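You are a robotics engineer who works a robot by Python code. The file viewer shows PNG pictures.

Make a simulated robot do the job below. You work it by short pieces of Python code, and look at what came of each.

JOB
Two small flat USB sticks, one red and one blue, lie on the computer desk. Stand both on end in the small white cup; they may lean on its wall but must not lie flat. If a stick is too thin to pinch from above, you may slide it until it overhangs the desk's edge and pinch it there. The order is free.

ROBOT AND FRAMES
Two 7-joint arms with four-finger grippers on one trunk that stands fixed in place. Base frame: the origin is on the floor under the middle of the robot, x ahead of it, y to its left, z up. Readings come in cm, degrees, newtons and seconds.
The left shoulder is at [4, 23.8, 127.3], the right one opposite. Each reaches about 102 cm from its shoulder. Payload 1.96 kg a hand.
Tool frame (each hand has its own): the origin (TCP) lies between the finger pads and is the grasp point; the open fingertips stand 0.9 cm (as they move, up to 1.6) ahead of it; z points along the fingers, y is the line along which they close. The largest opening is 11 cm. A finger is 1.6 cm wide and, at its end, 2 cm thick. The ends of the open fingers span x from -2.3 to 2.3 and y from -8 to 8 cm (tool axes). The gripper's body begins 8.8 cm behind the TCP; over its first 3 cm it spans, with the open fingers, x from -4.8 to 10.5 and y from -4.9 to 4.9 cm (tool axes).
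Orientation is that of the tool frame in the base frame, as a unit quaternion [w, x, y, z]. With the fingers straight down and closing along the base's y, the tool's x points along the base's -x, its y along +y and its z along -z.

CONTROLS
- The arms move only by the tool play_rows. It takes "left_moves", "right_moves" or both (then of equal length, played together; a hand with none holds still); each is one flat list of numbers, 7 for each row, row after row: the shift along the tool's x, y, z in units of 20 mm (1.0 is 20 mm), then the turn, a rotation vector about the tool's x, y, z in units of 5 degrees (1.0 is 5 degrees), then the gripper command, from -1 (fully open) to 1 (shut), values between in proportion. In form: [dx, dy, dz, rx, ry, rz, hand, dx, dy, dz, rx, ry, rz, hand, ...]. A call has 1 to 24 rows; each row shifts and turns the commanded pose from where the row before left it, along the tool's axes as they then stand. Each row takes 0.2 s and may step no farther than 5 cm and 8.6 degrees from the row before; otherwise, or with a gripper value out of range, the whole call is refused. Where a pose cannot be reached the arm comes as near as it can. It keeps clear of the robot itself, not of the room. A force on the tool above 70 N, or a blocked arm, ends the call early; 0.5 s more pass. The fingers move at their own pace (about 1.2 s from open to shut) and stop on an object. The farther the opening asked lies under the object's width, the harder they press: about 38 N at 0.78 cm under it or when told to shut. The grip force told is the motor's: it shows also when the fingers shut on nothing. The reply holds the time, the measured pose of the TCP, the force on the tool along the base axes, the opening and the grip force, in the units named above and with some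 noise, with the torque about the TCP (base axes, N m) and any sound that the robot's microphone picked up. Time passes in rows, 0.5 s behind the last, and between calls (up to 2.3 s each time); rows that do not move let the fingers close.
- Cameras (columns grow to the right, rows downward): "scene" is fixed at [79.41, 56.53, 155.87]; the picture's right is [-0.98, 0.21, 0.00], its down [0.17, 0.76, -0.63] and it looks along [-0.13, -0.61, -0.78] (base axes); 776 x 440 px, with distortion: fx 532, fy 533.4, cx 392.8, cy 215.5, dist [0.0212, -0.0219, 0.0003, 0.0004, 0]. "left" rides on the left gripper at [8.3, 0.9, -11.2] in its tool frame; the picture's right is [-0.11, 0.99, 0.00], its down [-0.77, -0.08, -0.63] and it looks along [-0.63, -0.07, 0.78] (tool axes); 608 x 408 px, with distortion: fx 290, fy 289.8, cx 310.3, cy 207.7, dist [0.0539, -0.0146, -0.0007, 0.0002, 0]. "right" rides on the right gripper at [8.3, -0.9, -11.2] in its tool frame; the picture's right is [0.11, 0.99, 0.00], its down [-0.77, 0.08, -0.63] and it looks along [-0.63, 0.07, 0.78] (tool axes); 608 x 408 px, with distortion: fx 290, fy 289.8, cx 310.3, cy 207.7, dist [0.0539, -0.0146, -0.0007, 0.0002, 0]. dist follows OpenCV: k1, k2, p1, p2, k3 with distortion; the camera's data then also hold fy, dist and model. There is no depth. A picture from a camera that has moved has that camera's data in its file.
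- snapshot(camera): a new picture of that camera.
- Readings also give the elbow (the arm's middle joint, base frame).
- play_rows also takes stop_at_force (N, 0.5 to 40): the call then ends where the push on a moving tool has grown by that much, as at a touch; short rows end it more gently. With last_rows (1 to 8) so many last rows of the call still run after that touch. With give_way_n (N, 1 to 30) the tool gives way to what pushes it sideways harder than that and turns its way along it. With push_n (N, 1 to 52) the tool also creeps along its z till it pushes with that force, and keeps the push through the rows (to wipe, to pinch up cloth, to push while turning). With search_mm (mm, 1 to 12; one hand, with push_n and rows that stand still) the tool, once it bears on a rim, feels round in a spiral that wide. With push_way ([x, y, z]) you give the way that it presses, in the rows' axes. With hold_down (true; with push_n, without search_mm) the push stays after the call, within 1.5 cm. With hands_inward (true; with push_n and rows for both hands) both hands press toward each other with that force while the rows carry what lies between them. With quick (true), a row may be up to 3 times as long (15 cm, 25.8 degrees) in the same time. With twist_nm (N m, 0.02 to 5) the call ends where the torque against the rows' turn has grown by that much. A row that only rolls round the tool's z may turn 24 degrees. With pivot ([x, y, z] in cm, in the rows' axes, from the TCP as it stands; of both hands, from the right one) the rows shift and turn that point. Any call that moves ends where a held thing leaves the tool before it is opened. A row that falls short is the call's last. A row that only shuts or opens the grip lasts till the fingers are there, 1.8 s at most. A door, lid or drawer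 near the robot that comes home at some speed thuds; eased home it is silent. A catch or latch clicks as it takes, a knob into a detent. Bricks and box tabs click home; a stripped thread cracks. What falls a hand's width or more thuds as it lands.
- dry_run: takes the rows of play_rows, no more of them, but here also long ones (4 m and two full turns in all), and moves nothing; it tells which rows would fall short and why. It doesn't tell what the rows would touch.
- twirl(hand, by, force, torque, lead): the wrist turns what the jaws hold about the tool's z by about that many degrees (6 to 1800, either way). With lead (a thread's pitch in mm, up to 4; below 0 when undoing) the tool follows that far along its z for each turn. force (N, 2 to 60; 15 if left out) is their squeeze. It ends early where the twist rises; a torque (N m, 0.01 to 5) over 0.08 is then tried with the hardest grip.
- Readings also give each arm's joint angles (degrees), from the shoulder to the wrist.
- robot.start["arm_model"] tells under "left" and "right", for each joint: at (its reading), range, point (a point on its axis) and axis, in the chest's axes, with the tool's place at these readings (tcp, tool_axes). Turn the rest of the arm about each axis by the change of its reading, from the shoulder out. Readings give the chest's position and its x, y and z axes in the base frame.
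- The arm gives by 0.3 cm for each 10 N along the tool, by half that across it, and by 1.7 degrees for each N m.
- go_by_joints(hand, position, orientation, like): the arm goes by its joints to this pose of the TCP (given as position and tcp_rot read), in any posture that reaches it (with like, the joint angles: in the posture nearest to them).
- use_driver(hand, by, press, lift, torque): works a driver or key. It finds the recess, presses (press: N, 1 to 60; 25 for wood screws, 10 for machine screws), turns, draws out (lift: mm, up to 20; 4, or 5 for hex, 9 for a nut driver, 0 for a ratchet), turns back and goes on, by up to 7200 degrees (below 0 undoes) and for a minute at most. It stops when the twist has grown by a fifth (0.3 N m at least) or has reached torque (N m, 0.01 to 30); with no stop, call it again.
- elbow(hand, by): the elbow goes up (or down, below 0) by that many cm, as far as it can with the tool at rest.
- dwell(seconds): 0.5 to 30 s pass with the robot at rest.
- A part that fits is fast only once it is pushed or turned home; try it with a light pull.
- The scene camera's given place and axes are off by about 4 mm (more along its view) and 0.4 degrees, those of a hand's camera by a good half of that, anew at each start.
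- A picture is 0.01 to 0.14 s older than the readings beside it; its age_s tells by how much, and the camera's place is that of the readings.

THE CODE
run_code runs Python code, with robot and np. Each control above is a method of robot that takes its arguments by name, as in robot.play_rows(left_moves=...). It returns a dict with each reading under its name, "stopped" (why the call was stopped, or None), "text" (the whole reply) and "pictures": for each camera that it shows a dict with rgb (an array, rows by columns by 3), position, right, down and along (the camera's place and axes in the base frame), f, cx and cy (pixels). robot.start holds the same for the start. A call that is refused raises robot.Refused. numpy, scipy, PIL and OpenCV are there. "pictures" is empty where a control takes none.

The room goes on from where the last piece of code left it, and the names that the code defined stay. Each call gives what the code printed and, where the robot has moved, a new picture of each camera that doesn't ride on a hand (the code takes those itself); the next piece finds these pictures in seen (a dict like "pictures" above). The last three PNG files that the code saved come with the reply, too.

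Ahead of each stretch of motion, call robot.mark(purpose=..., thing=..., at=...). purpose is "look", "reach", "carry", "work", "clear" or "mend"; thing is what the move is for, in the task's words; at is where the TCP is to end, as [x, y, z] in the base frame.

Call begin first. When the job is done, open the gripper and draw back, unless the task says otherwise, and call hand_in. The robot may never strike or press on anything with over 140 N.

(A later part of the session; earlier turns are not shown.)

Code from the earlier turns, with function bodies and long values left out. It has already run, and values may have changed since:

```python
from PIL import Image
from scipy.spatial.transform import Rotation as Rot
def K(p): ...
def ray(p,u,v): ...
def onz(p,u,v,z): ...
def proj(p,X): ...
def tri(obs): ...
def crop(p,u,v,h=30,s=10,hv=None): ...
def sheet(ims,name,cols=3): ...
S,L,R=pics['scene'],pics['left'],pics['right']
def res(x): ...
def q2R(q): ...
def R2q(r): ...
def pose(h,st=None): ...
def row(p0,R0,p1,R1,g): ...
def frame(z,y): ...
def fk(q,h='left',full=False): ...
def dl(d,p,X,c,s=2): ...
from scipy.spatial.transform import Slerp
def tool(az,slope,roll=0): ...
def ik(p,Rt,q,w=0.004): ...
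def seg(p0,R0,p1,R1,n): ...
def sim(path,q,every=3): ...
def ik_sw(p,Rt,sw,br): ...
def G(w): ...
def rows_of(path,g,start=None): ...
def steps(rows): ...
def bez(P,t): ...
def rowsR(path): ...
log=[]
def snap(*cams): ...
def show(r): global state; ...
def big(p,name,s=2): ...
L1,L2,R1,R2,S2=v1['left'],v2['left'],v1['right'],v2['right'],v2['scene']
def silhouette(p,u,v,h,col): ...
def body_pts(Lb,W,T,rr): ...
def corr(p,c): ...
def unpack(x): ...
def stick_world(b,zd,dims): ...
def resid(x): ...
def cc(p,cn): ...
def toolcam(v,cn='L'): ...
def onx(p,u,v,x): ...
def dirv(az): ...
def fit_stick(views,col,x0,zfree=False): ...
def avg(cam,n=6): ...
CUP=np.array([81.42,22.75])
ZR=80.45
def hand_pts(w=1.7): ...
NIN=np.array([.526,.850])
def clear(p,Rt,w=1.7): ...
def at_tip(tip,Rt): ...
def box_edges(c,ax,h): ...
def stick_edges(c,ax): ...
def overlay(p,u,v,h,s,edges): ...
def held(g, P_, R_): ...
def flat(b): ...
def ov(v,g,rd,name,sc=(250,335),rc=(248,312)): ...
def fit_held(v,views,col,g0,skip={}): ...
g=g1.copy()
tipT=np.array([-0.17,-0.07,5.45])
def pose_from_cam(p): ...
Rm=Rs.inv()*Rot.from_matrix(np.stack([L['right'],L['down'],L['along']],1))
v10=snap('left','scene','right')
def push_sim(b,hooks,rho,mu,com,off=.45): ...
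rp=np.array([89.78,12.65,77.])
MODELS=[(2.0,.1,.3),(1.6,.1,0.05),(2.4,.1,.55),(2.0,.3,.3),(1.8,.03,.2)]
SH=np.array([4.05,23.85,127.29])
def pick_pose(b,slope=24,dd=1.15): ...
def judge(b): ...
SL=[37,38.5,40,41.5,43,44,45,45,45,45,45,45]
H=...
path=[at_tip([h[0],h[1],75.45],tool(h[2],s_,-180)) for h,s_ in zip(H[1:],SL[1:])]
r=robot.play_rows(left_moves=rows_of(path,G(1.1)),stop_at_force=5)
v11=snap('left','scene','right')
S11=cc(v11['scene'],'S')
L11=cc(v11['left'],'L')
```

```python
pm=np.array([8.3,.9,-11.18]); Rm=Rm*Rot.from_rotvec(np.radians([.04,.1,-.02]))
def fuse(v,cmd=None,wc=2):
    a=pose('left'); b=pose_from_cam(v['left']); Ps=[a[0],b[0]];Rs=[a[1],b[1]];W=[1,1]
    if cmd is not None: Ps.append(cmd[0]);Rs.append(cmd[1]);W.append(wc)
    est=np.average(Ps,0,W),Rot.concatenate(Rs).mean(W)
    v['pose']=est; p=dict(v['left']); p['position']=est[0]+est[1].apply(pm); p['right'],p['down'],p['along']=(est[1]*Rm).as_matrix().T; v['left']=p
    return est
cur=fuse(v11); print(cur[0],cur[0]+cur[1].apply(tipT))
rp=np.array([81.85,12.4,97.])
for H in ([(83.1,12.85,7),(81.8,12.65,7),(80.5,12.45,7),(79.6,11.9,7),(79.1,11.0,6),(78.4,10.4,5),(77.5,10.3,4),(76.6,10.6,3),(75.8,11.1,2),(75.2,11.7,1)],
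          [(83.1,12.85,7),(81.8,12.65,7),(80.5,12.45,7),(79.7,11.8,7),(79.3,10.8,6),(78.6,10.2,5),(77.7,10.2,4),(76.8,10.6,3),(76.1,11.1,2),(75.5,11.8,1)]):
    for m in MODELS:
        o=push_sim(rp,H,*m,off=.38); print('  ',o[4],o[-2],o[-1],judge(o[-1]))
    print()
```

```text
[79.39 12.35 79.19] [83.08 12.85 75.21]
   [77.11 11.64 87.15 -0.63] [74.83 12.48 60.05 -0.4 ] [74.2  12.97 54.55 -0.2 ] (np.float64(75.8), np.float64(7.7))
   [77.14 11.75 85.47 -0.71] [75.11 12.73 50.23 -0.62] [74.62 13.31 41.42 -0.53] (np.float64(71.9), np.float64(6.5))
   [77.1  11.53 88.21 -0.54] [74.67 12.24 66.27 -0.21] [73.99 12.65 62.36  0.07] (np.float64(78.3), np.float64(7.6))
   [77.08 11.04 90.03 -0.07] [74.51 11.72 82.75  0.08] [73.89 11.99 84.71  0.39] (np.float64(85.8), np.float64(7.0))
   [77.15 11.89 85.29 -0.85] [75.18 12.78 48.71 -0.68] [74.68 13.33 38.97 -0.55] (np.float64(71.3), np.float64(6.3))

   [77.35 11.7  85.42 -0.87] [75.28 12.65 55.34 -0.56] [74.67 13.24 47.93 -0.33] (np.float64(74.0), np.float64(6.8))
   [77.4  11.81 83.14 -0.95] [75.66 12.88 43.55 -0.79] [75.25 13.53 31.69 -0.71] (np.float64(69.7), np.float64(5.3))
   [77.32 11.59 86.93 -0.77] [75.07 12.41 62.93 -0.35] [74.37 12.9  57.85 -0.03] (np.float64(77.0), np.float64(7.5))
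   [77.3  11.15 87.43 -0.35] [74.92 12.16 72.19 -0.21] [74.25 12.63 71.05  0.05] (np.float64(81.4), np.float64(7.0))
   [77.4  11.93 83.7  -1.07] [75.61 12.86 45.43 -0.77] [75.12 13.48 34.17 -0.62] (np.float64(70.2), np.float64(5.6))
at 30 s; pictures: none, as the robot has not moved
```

```python
H=[(83.1,12.85,7),(81.8,12.65,7),(80.5,12.45,7),(79.75,11.7,7),(79.5,10.6,6),(79.0,9.8,5),(78.1,9.65,4),(77.2,10.0,3),(76.5,10.55,2),(76.0,11.2,1)]
for m in MODELS:
    o=push_sim(rp,H,*m,off=.38); print('  ',o[4],o[-2],o[-1],judge(o[-1]))
path=[at_tip([h[0],h[1],75.45],tool(h[2],45,-180)) for h in H[1:]]
robot.mark(purpose='work',thing='red USB stick, drawn into reach with the blue stick',at=[float(x) for x in path[-1][0]])
r=robot.play_rows(left_moves=rows_of(path,G(1.1),start=cur),stop_at_force=5); show(r)
v12=snap('left','scene','right'); cur=fuse(v12,None if r['stopped'] else path[-1]); print(cur[0],cur[0]+cur[1].apply(tipT))
ov(v12,g,[75.3,13.1,42],'f1.png',sc=(360,315),rc=(320,297))
big(v12['left'],'f2.png'); crop(v12['scene'],360,320,40,10).save('f3.png')
```

```text
[77.75 11.75 86.94 -1.34] [76.09 12.51 50.21 -1.05] [75.67 13.01 40.42 -0.84] (np.float64(72.5), np.float64(5.8))
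   [77.81 11.86 85.01 -1.42] [76.56 12.63 38.28 -1.29] [76.33 13.1  24.66 -1.2 ] (np.float64(68.9), np.float64(4.5))
   [77.72 11.64 88.2  -1.25] [75.78 12.33 58.6  -0.85] [75.25 12.77 51.5  -0.55] (np.float64(75.7), np.float64(6.9))
   [77.72 11.31 87.56 -0.91] [75.8  12.3  56.85 -0.81] [75.36 12.87 49.73 -0.66] (np.float64(75.2), np.float64(6.7))
   [77.79 11.95 85.85 -1.52] [76.4  12.65 43.49 -1.25] [76.06 13.11 31.16 -1.07] (np.float64(70.3), np.float64(5.0))
stopped None | p [72.1, 10.9, 79.39] w 1.63 gf 17.8 F [-0.1, 0.0, -0.1] q [61.7, 24.5, -95.0, 86.3, 36.9, -73.2, -72.4] elb [40.28, 39.38, 107.47]
[72.17 10.99 79.43] [75.91 11.12 75.46]
at 35 s; pictures: scene, f2.png, f3.png
```

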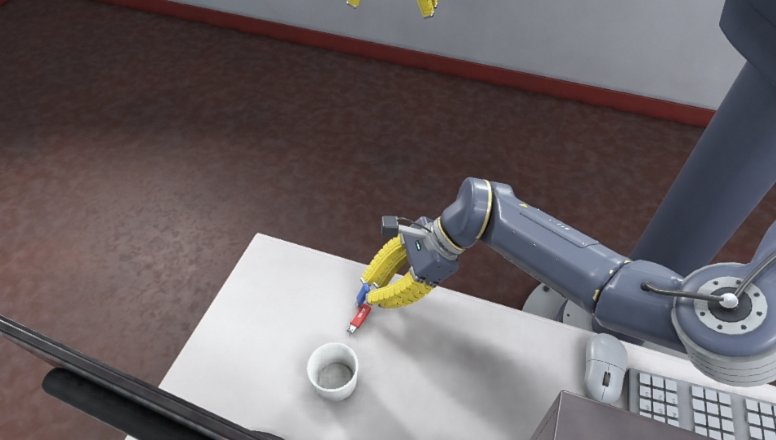

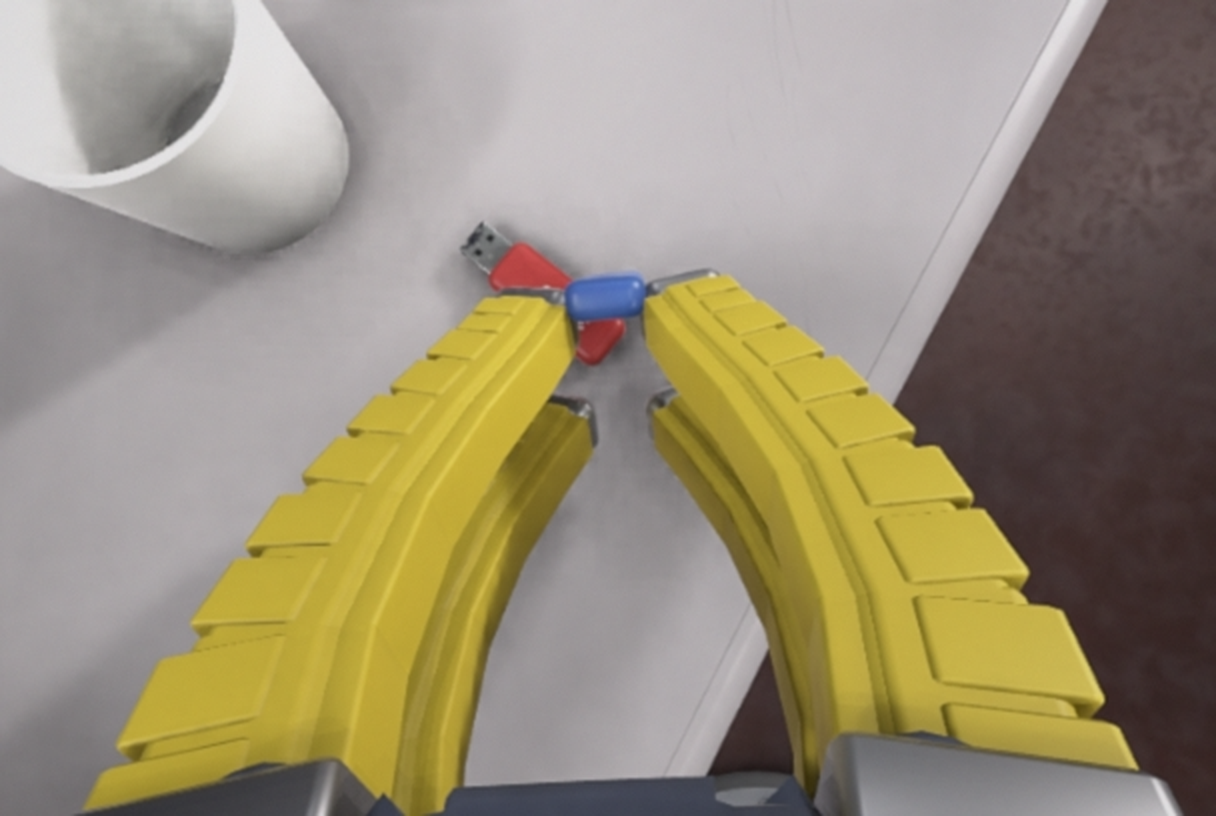

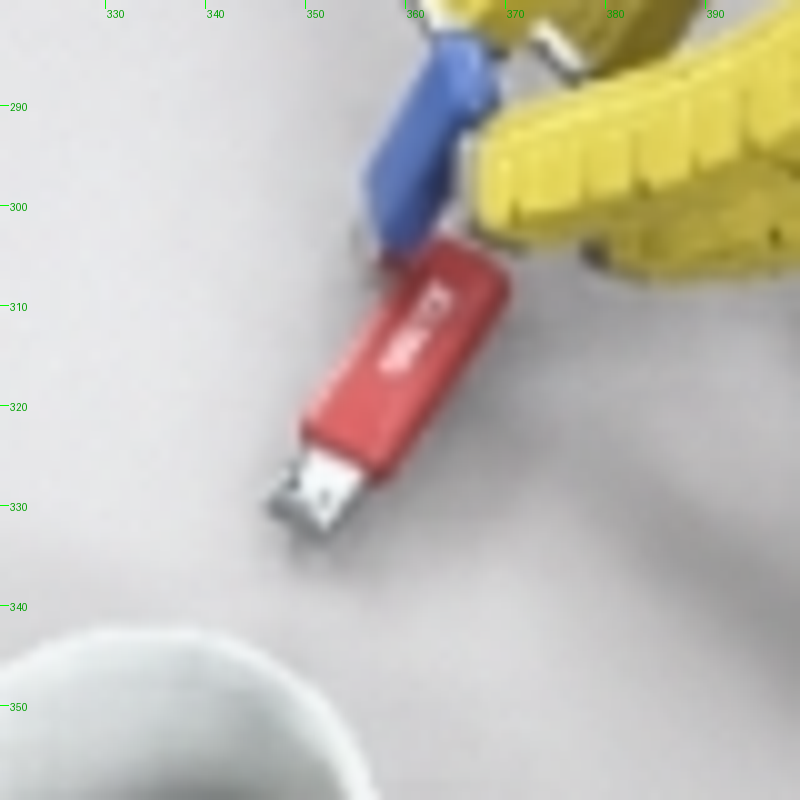

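```python
L11=cc(v11['left'],'L');L12=cc(v12['left'],'L');S12=cc(v12['scene'],'S')
print(fit_stick([(S12,360,316,20)],'r',[75.5,12.9,48]))
def circ(c,r_,z,n=120):
    a=np.linspace(0,2*np.pi,n); return np.stack([c[0]+r_*np.cos(a),c[1]+r_*np.sin(a),z+0*a],1)
def cup_edges(c=None,zr=None):
    c=CUP if c is None else c; zr=zr or ZR; E=[]
    for r__,z,col in [(3.75,zr,(255,0,0)),(3.45,zr,(255,0,0)),(2.8,75.3,(0,0,255)),(3.1,75.0,(0,160,0))]:
        X=circ(c,r__,z,48); E.append((list(zip(X[:-1],X[1:])),col))
    return E
sheet([overlay(L11,105,140,105,4,cup_edges()),overlay(L12,105,105,105,4,cup_edges()),overlay(S12,333,371,35,12,cup_edges())],'g1.png')
```

```text
(array([75.66, 12.77, 49.03]), array([0.34]))
at 35 s; pictures: none, as the robot has not moved
```

View /workdir/runs/start0/g1.png

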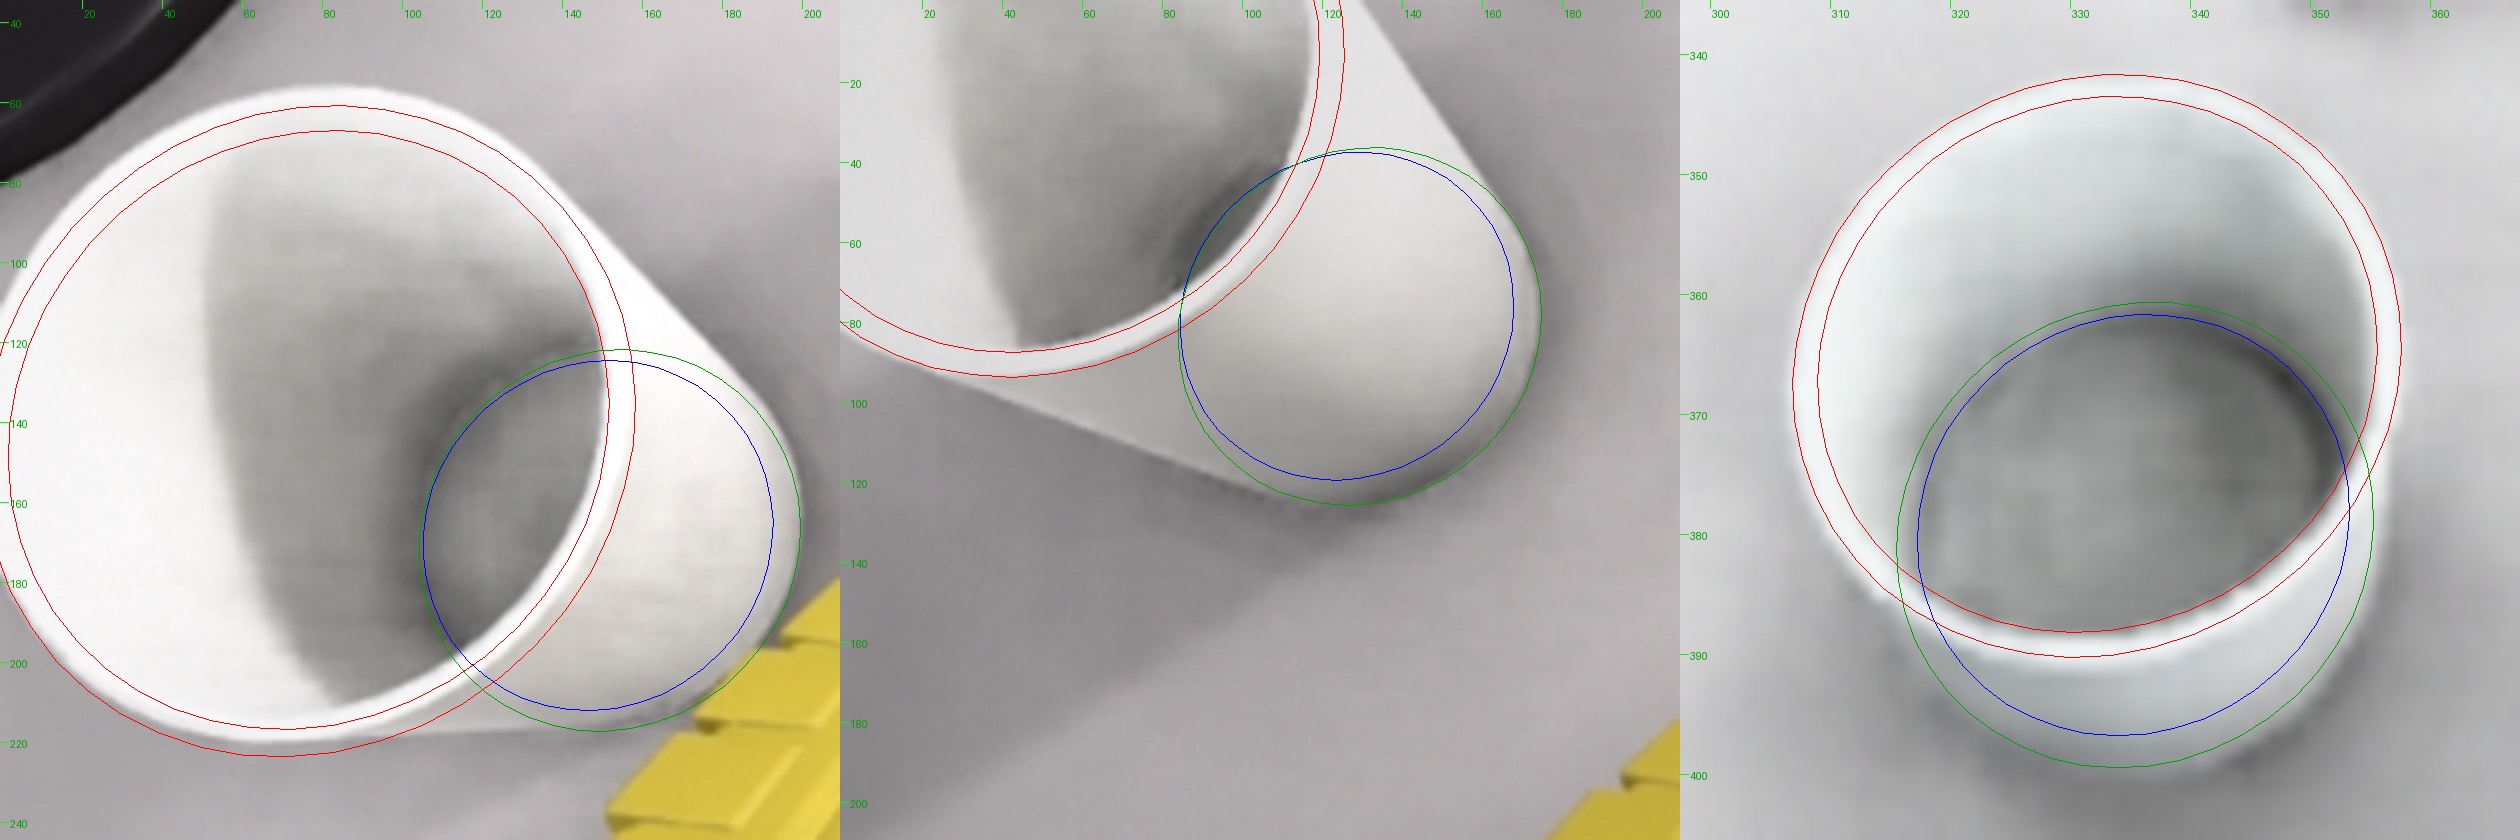

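```python
CUP=np.array([81.5,22.8]); ZR=80.5
t0=cur[0]+cur[1].apply(tipT)
foot=np.array([CUP[0]+1.35,CUP[1],79.4]); n=14
ctrl=[t0,t0+[.8,-.6,6],[78,15,85],[82.7,22.8,86.5],foot]
path=[at_tip(bez(ctrl,t),tool(1-t,45+35*min(1,t*1.15),-180)) for t in np.arange(1,n+1)/n]
for p_,R_ in path:
    tp=p_+R_.apply(tipT); print(tp,round(np.linalg.norm(tp[:2]-CUP),1),clear(p_,R_),np.linalg.norm(p_-R_.apply([0,0,22.78])-SH).round(1))
print(steps(rows_of(path,0,start=cur)))
endp=at_tip([foot[0],foot[1],76.8],path[-1][1])
d=robot.dry_run(left_moves=rows_of(path+[endp],G(1.1),start=cur))['text'];print(d)
```

```text
[76.15 11.1  77.1 ] 12.9 [ 3.6  7.3 25.2] 62.1
[76.45 11.37 78.59] 12.5 [ 5.3  7.2 24.6] 62.2
[76.82 11.92 79.93] 11.8 [ 6.8  7.2 23.5] 62.5
[77.26 12.7  81.1 ] 11.0 [ 8.2  7.1 22.2] 63.1
[77.78 13.68 82.11] 9.9 [ 9.4  7.  20.6] 63.9
[78.37 14.82 82.93] 8.6 [10.4  6.8 18.8] 65.0
[79.02 16.07 83.54] 7.2 [11.2  6.7 16.9] 66.3
[79.72 17.39 83.92] 5.7 [11.7  6.6 15. ] 67.8
[80.43 18.7  84.04] 4.2 [12.   6.5 13. ] 69.5
[81.12 19.95 83.87] 2.9 [12.   6.5 11.2] 71.3
[81.76 21.07 83.36] 1.8 [11.7  6.1  9.5] 73.3
[82.3  21.97 82.48] 1.1 [10.9  5.4  8. ] 75.2
[82.68 22.58 81.17] 1.2 [9.6 4.1 7.2] 76.1
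[82.85 22.8  79.4 ] 1.3 [7.9 2.3 6.9] 76.7
(np.float64(1.8803653390214554), np.float64(2.9177832443578615))
every row is in reach
at 35 s; pictures: scene
```

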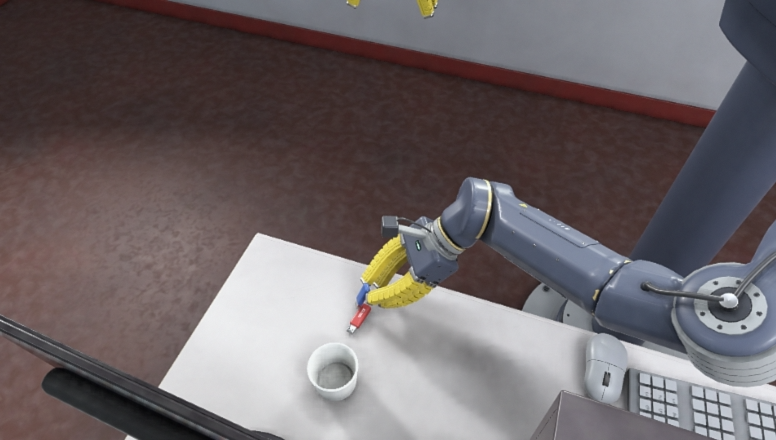

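```python
X1,e1=tri([(cc(L,'L'),404,263),(cc(L2,'L'),316,218)]); X2,e2=tri([(cc(L,'L'),236,376),(cc(L2,'L'),33,238)])
offs=[(X[:2]-[72.6,45.2])@NIN for X in (X1,X2)]; print(X1,e1,X2,e2,offs)
if min(offs)>-3:
    robot.mark(purpose='carry',thing='blue USB stick',at=[float(x) for x in endp[0]])
    r=robot.play_rows(left_moves=rows_of(path,G(1.1),start=cur)); show(r)
    v13=snap('left','scene','right'); cur=fuse(v13,None if r['stopped'] else path[-1]); print(cur[0],cur[0]+cur[1].apply(tipT))
    E=cup_edges()+[(stick_edges(*held(g,*cur)),(0,255,0))]
    sheet([overlay(cc(v13['left'],'L'),305,170,120,3,E),overlay(cc(v13['scene'],'S'),333,365,36,10,E),overlay(cc(v13['right'],'R'),311,328,30,12,E)],'g2.png')
    big(v13['left'],'g3.png')
```

```text
[75.14 46.82 81.48] [0.07, 0.07] [113.25  21.21  81.9 ] [0.64, 0.64] [np.float64(2.709922324570075), np.float64(0.9916274240247454)]
stopped None | p [81.92, 22.82, 84.84] w 1.63 gf 18.3 F [-0.1, -0.1, -0.5] q [73.5, 15.6, -85.2, 37.6, 99.0, -80.8, -132.9] elb [45.86, 32.68, 115.41]
[82.   22.77 84.79] [82.78 22.84 79.4 ]
at 38 s; pictures: scene, g3.png
```

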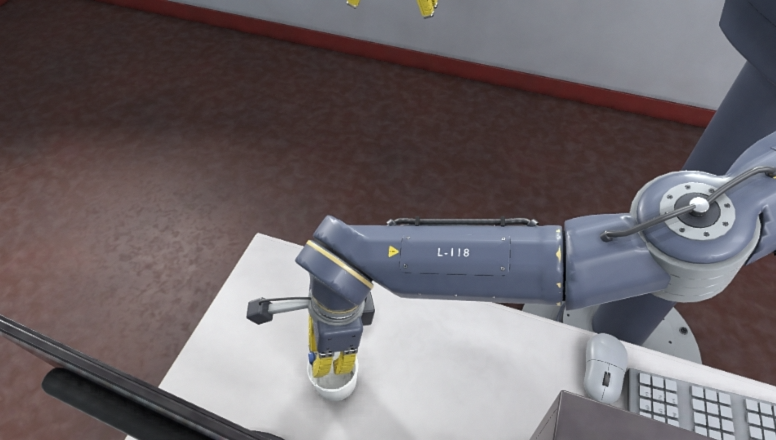

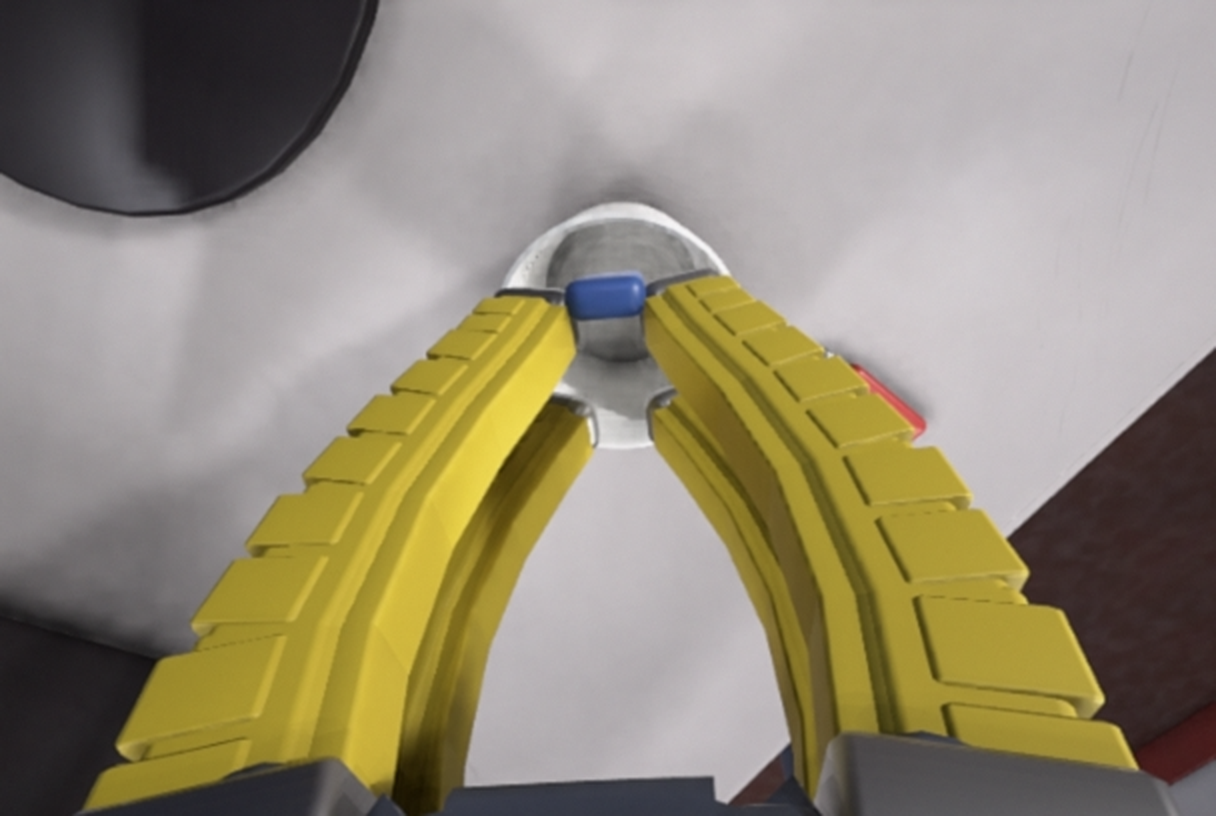

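View /workdir/runs/start0/g2.png

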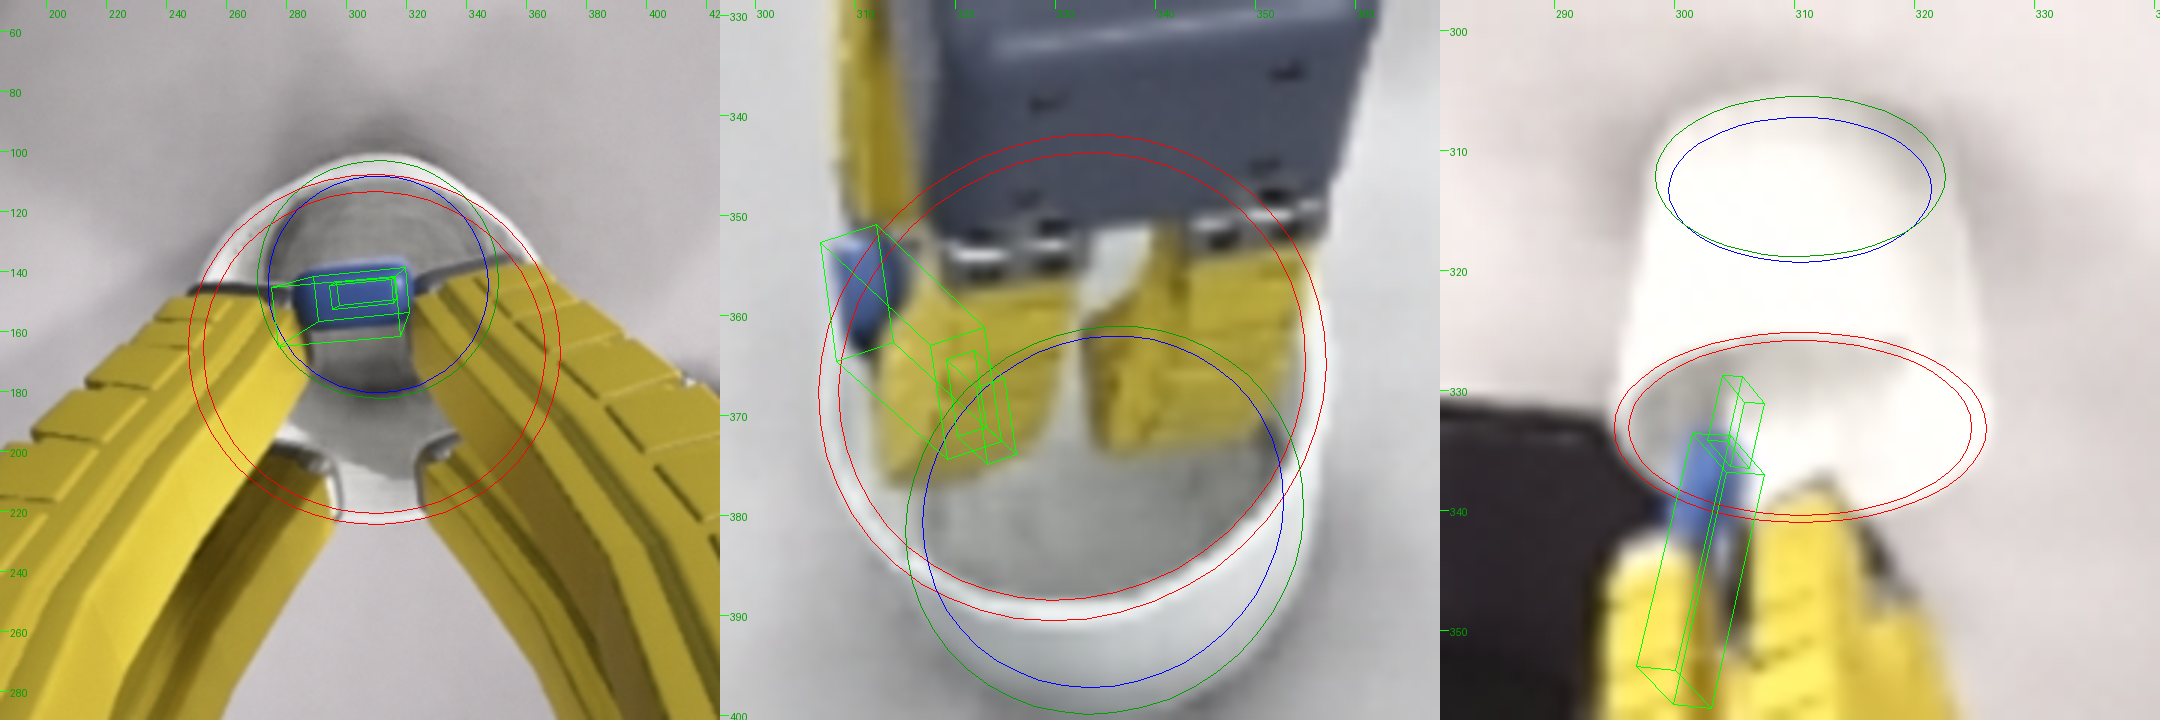

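```python
Rk=path[-1][1]
dn=[at_tip([82.87,22.82,z],Rk) for z in (78.6,77.8,77.25,76.9)]
r=robot.play_rows(left_moves=rows_of(dn,G(1.1),start=cur),stop_at_force=2.5); show(r)
v14=snap('left','scene','right'); cur=fuse(v14,None if r['stopped'] else dn[-1]); print(cur[0],cur[0]+cur[1].apply(tipT))
if r['stopped'] is None:
    robot.mark(purpose='clear',thing='blue USB stick',at=[float(x) for x in cur[0]])
    r=robot.play_rows(left_moves=[0,0,0,0,0,0,G(2.3)]*2); show(r)
v15=snap('left','scene','right')
sheet([crop(v14['left'],305,190,110,4),crop(v15['left'],305,190,110,4),crop(v15['scene'],333,365,40,11)],'h1.png')
big(v15['left'],'h2.png')
```

```text
stopped None | p [82.02, 22.79, 82.36] w 1.63 gf 17.5 F [-0.5, -0.4, 0.0] q [71.7, 13.3, -84.4, 32.4, 97.8, -78.2, -137.3] elb [45.81, 30.77, 113.92]
[82.04 22.77 82.31] [82.82 22.83 76.91]
stopped None | p [82.03, 22.79, 82.38] w 2.43 gf 4.7 F [0.8, -0.5, -0.4] q [71.7, 13.3, -84.4, 32.4, 97.8, -78.2, -137.2] elb [45.81, 30.77, 113.92]
at 41 s; pictures: scene, h2.png
```

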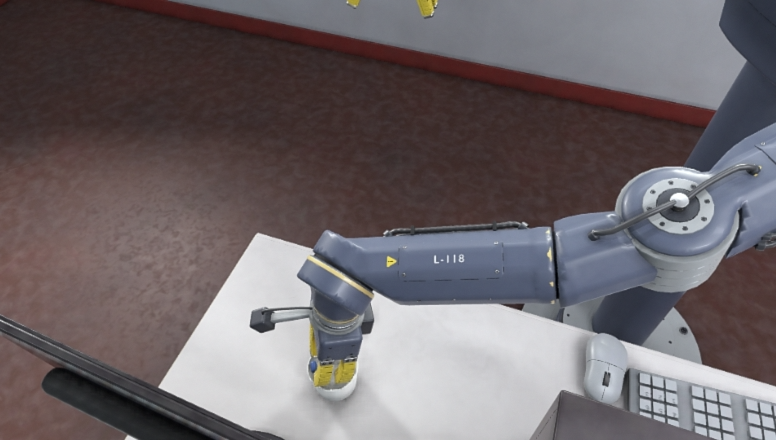

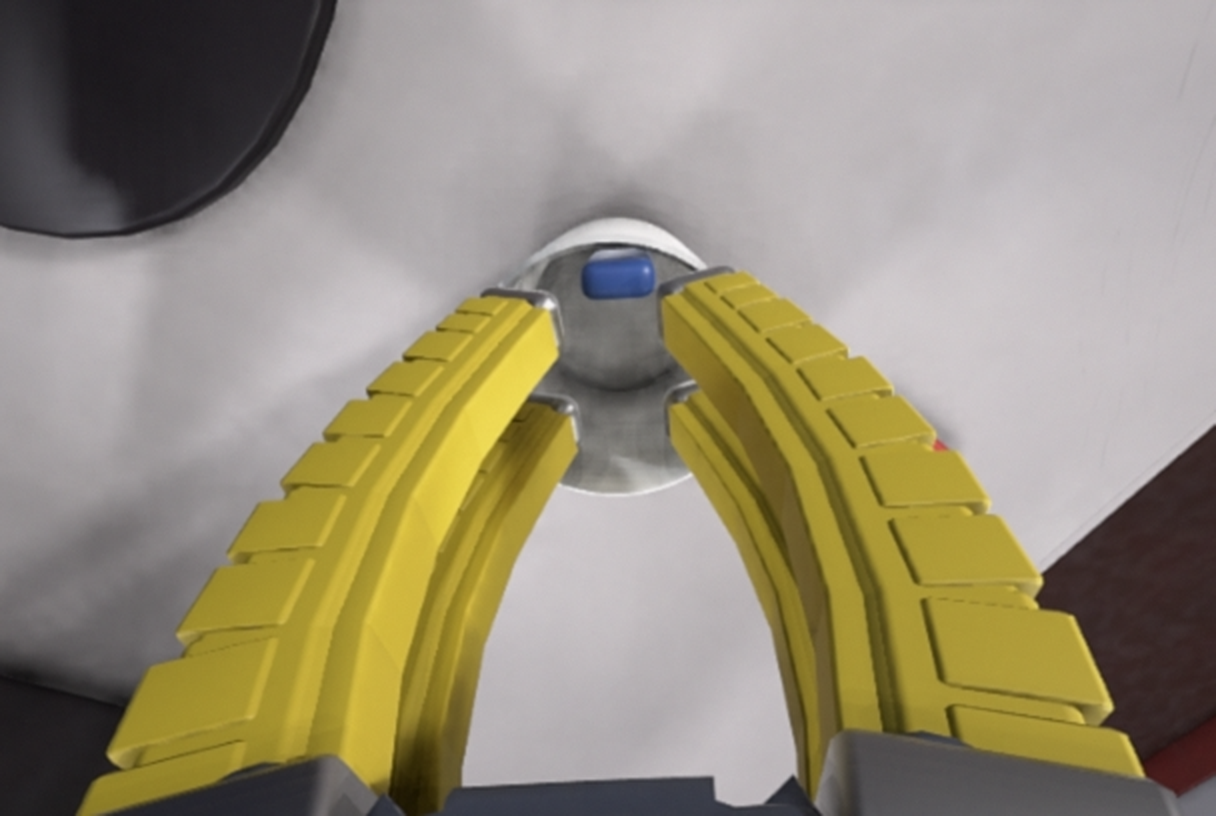

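```python
rp=np.array([75.66,12.77,49.])
pg,Rg=pick_pose(rp,24,1.2); pre=pg+[0,0,1.6]; print(pg)
n=14; ctrl=[cur[0],cur[0]+[-.8,0,8],[76,13,88],pre+[-.5,-.6,3],pre]
def ease(t): return t*t*(3-2*t)
path=[(bez(ctrl,t),tool(49*ease(t),80-56*ease(t),-180)) for t in np.arange(1,n+1)/n]
for x in path: print(x[0],clear(*x,2.9))
print(steps(rows_of(path,0,start=cur)))
d=robot.dry_run(left_moves=rows_of(path+[(pg-[0,0,.4],Rg)],G(2.8),start=cur))['text'];print(d)
if d.startswith('every') and steps(rows_of(path,0,start=cur))[1]<8.6:
    robot.mark(purpose='reach',thing='red USB stick',at=[float(x) for x in pg])
    r=robot.play_rows(left_moves=rows_of(path,[G(2.3)]*2+[G(2.8)]*(n-2),start=cur)); show(r)
    v16=snap('left','scene','right'); cur=fuse(v16,None if r['stopped'] else path[-1]); print(cur[0])
    big(v16['left'],'i1.png'); crop(v16['scene'],350,340,65,7).save('i2.png')
```

```text
[74.88 11.87 77.74]
[81.68 22.5  84.29] [7.3 1.8 7.3]
[81.13 21.77 85.7 ] [8.7 3.1 8.3]
[80.43 20.73 86.6 ] [9.5 3.9 9.7]
[79.64 19.49 87.04] [ 9.8  4.2 11.5]
[78.81 18.16 87.1 ] [ 9.7  4.4 13.7]
[77.99 16.82 86.82] [ 9.3  4.7 16.1]
[77.21 15.55 86.27] [ 8.6  5.  18.6]
[76.51 14.41 85.49] [ 7.8  5.4 20.1]
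[75.9  13.45 84.55] [ 6.8  5.8 21.5]
[75.42 12.7  83.5 ] [ 5.8  6.2 22.6]
[75.07 12.17 82.41] [ 4.7  6.4 23.5]
[74.86 11.87 81.31] [ 3.6  6.6 24.1]
[74.8  11.78 80.27] [ 2.6  6.7 24.3]
[74.88 11.87 79.34] [ 1.6  6.5 24.2]
(np.float64(2.030032704119007), np.float64(7.916825635086827))
every row is in reach
stopped None | p [74.85, 11.84, 79.49] w 2.96 gf 4.4 F [-0.4, -0.8, -0.4] q [62.1, -1.9, -105.9, 48.1, 52.6, -112.5, -20.4] elb [42.64, 19.4, 105.81]
[74.89 11.83 79.41]
at 44 s; pictures: scene, i1.png, i2.png
```

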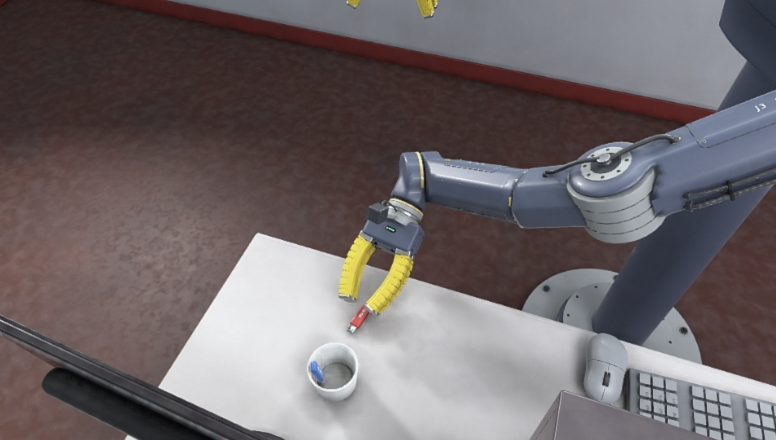

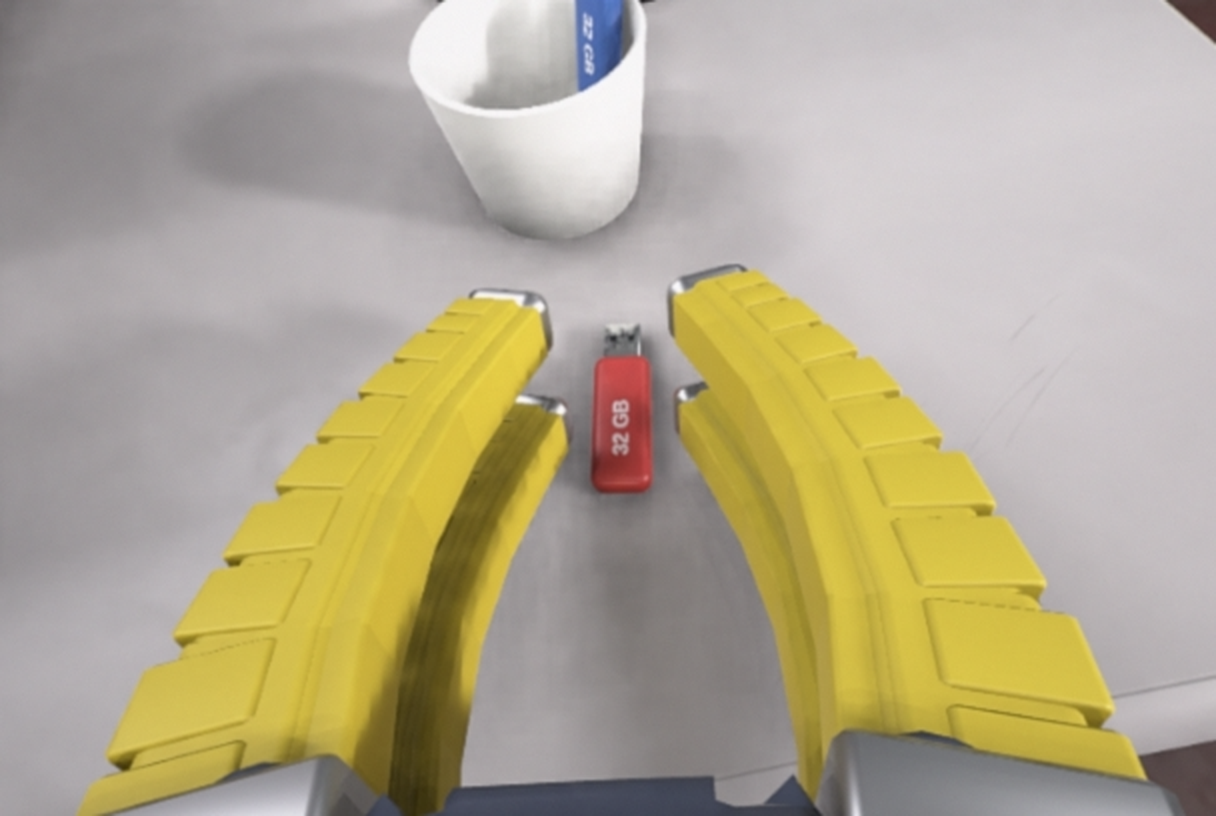

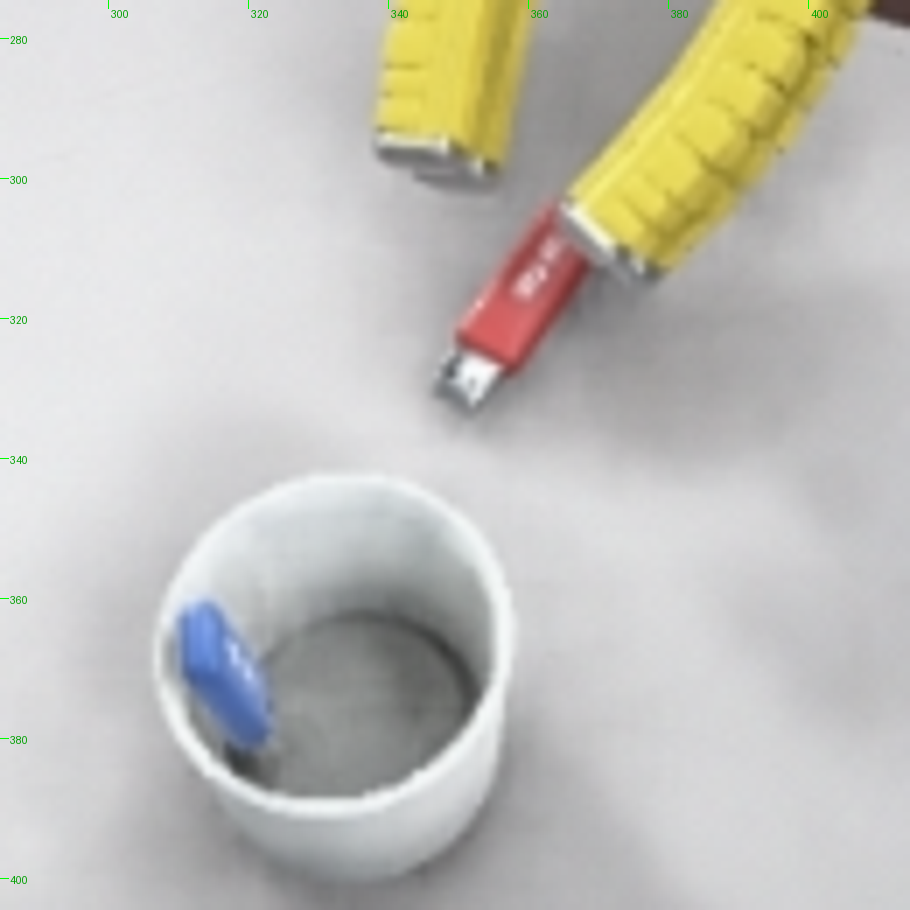

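```python
L16=cc(v16['left'],'L'); S16=cc(v16['scene'],'S')
ZD=75.05
print(fit_stick([(L16,311,212,42)],'r',rp)); print(fit_stick([(L16,311,212,42)],'r',rp,True))
print(fit_stick([(L16,311,212,42),(S12,360,316,20)],'r',rp,True))
print(fit_stick([(S12,360,316,20)],'r',rp))
rr=fit_stick([(L16,311,212,42)],'r',rp)[0]
e=np.array([rr[0],rr[1],75.5])-2.22*dirv(rr[2]); print(cur[1].inv().apply(e-cur[0]))
print(pick_pose(rr,24,1.2)[0],pg)
```

```text
(array([75.61, 12.86, 46.49]), array([0.21]))
(array([75.63, 12.88, 46.49, -0.04]), array([0.2]))
(array([75.62, 12.86, 46.63, -0.01]), array([0.22, 0.51]))
(array([75.67, 12.83, 49.07]), array([0.34]))
[-3.96 -0.22  0.7 ]
[74.79 11.99 77.74] [74.88 11.87 77.74]
at 44 s; pictures: none, as the robot has not moved
```

```python
rp=np.array([75.62,12.86,46.8])
pg,Rg=pick_pose(rp,24,1.2)
zs=[78.75,78.2]+list(78.2-.1*np.arange(1,10))
sl=Slerp([0,1],Rot.concatenate([cur[1],Rg]))
path=[(np.r_[(cur[0]+(pg-cur[0])*min(1,(i+1)/1.5))[:2],z],sl(min(1,(i+1)/2))) for i,z in enumerate(zs)]
robot.mark(purpose='reach',thing='red USB stick',at=[float(x) for x in pg])
r=robot.play_rows(left_moves=rows_of(path,G(2.8),start=cur),stop_at_force=2.5); show(r)
v17=snap('left','scene'); cur=fuse(v17); print(cur[0])
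sheet([crop(v17['left'],310,200,60,7),crop(v17['scene'],360,310,35,12)],'j1.png',2); big(v17['left'],'j2.png')
rr=fit_stick([(cc(v17['left'],'L'),311,200,48)],'r',rp);print(rr)
rr=rr[0];e=np.array([rr[0],rr[1],75.5])-2.22*dirv(rr[2]); print(cur[1].inv().apply(e-cur[0]))
```

```text
stopped stopped in row 11 (left hand): the force on the tool changed by as much as was asked; the commanded pose now lies on the row's line, as far along as the tool got | p [74.87, 12.01, 77.56] w 2.93 gf 3.9 F [-0.2, -0.1, 1.2] q [61.1, -1.5, -107.6, 47.7, 49.8, -108.5, -21.5] elb [42.2, 19.6, 105.28]
clock: 46.7
left_position: [74.87, 12.01, 77.56]
left_tcp_rot: [-0.218, 0.768, 0.335, 0.5]
left_wrist_force: [-0.2, -0.1, 1.2]
left_ft_torque: [0.02, -0.05, 0.0]
left_width: 2.93
left_grasp_force: 3.9
left_joint angles: [61.1, -1.5, -107.6, 47.7, 49.8, -108.5, -21.5]
left_elbow: [42.2, 19.6, 105.28]
right_position: [59.96, -32.99, 104.85]
right_tcp_rot: [0.001, -0.517, 0.856, 0.0]
right_wrist_force: [0.4, 0.0, 0.2]
right_ft_torque: [0.03, 0.0, -0.02]
right_width: 11.01
right_grasp_force: 0.1
right_joint angles: [85.0, 50.9, -82.1, 98.7, 126.0, -115.7, 23.8]
right_elbow: [34.47, -56.07, 125.25]
left joints allow a turn about the tool's z of: [160.0, -230.0]
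chest position: [0.05, 0.02, 127.29]
chest axes: [[1.0, 0.0, 0.0], [0.0, 1.0, 0.0], [0.0, 0.0, 1.0]]
stopped in row 11 (left hand): the force on the tool changed by as much as was asked; the commanded pose now lies on the row's line, as far along as the tool got
[74.84 11.97 77.56]
(array([75.7 , 12.8 , 46.38]), array([0.51]))
[-2.3   0.04 -0.1 ]
at 47 s; pictures: scene, j1.png, j2.png
```

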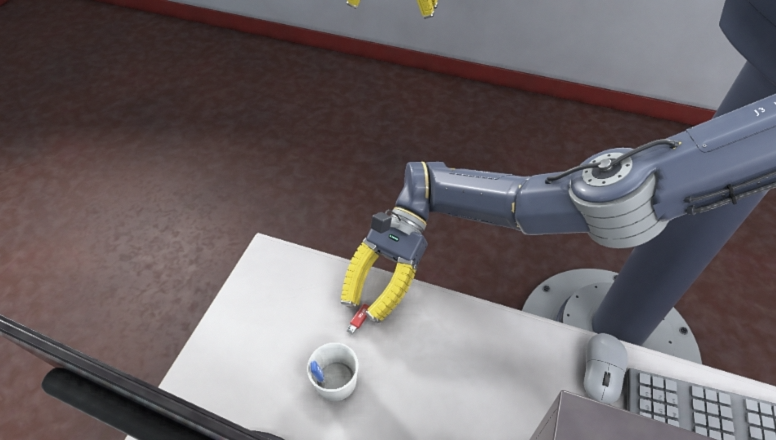

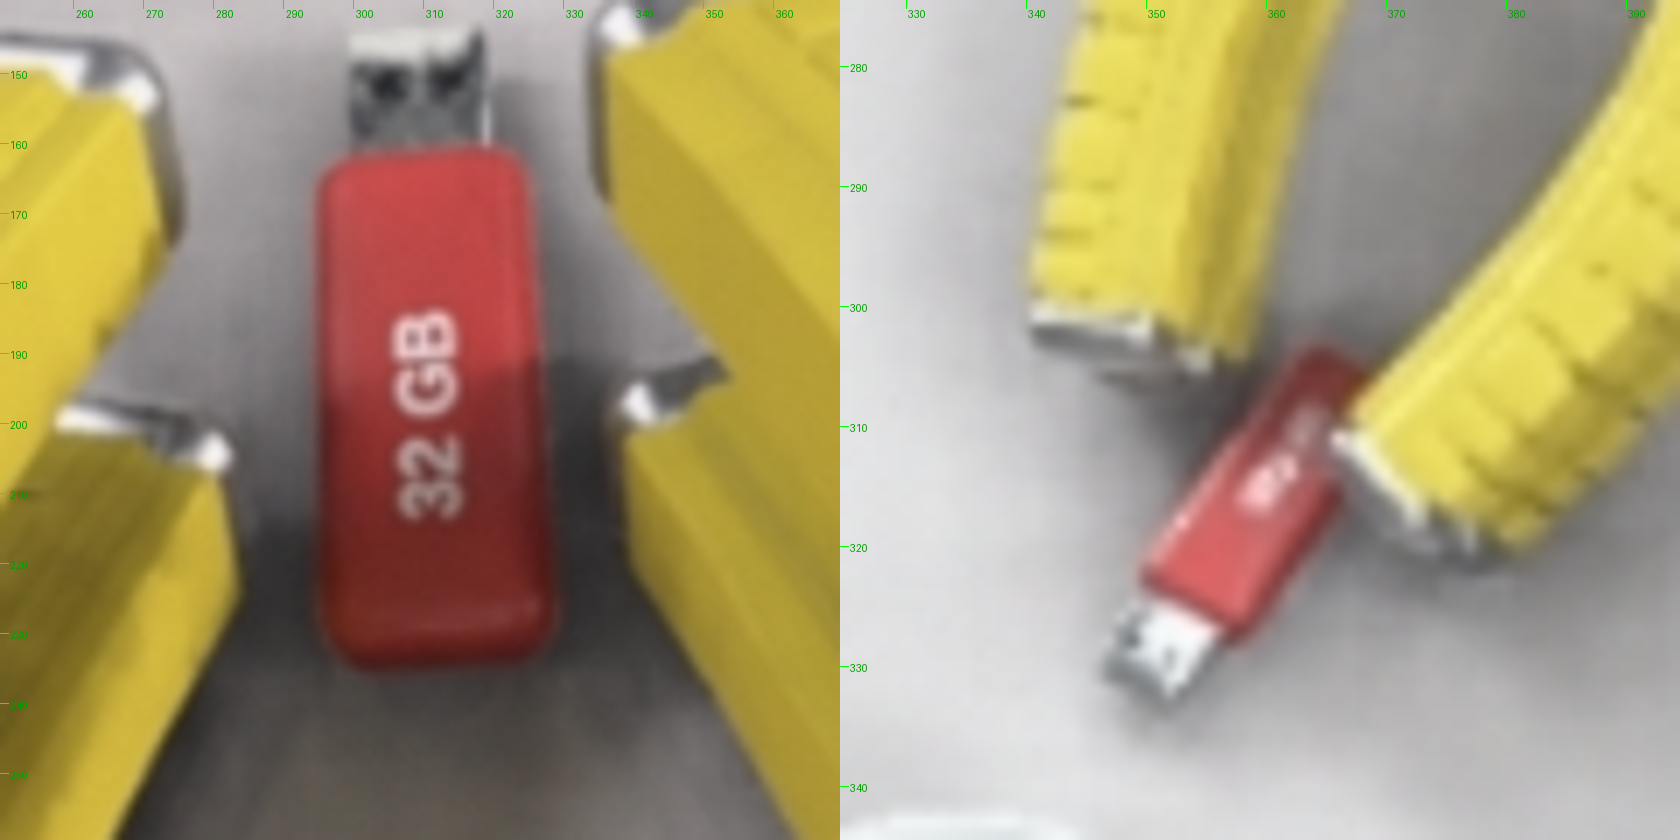

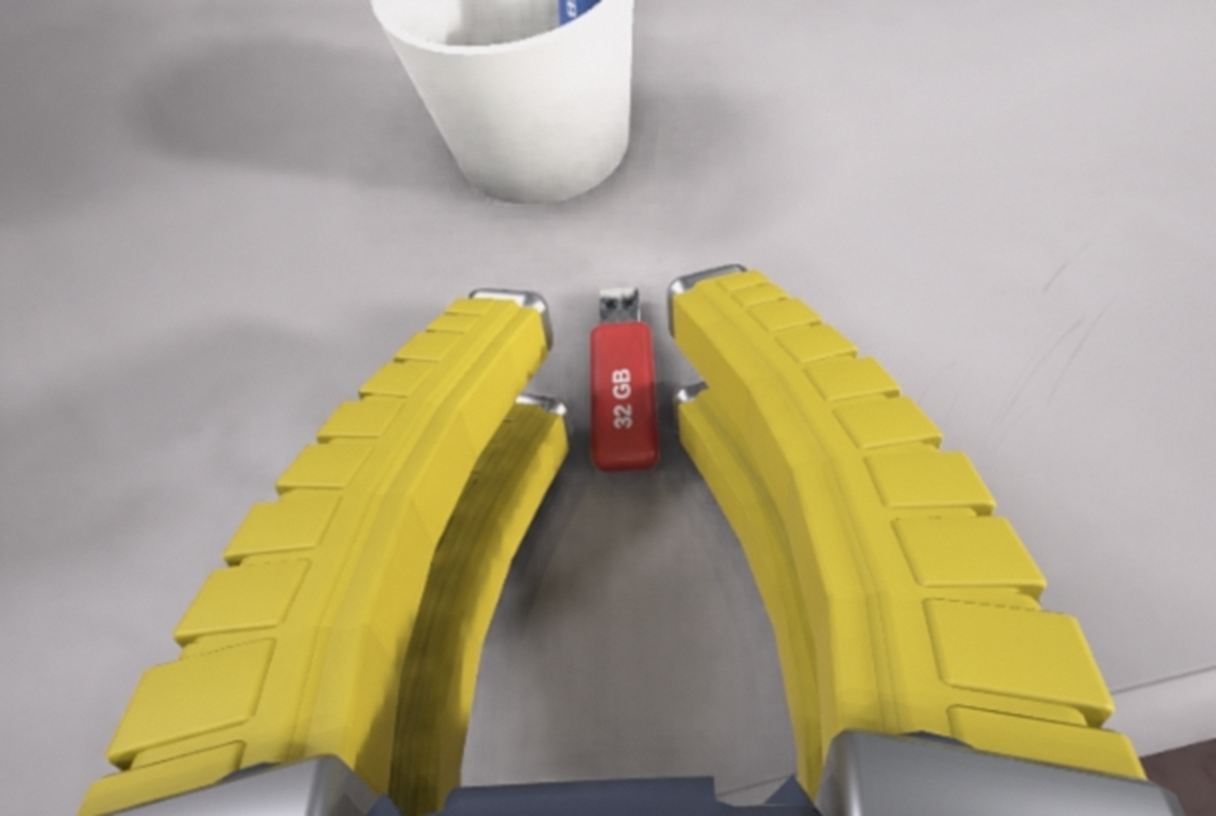

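```python
cur=(cur[0]+[0,0,.03],cur[1])
r=robot.play_rows(left_moves=rows_of([cur]*4,[G(2.0),G(1.5),G(1.1),G(1.1)],start=(cur[0]-[0,0,.03],cur[1]))); show(r)
v18=snap('left','scene'); cur=fuse(v18,cur); print(cur[0])
sheet([crop(v18['left'],310,200,60,7),crop(v18['scene'],360,310,35,12)],'k1.png',2)
```

```text
stopped None | p [74.72, 11.9, 77.76] w 1.66 gf 20.8 F [-0.2, -0.8, 0.4] q [61.1, -1.2, -107.7, 48.5, 49.6, -108.6, -21.4] elb [42.17, 19.91, 105.09]
[74.78 11.92 77.61]
at 49 s; pictures: scene, k1.png
```

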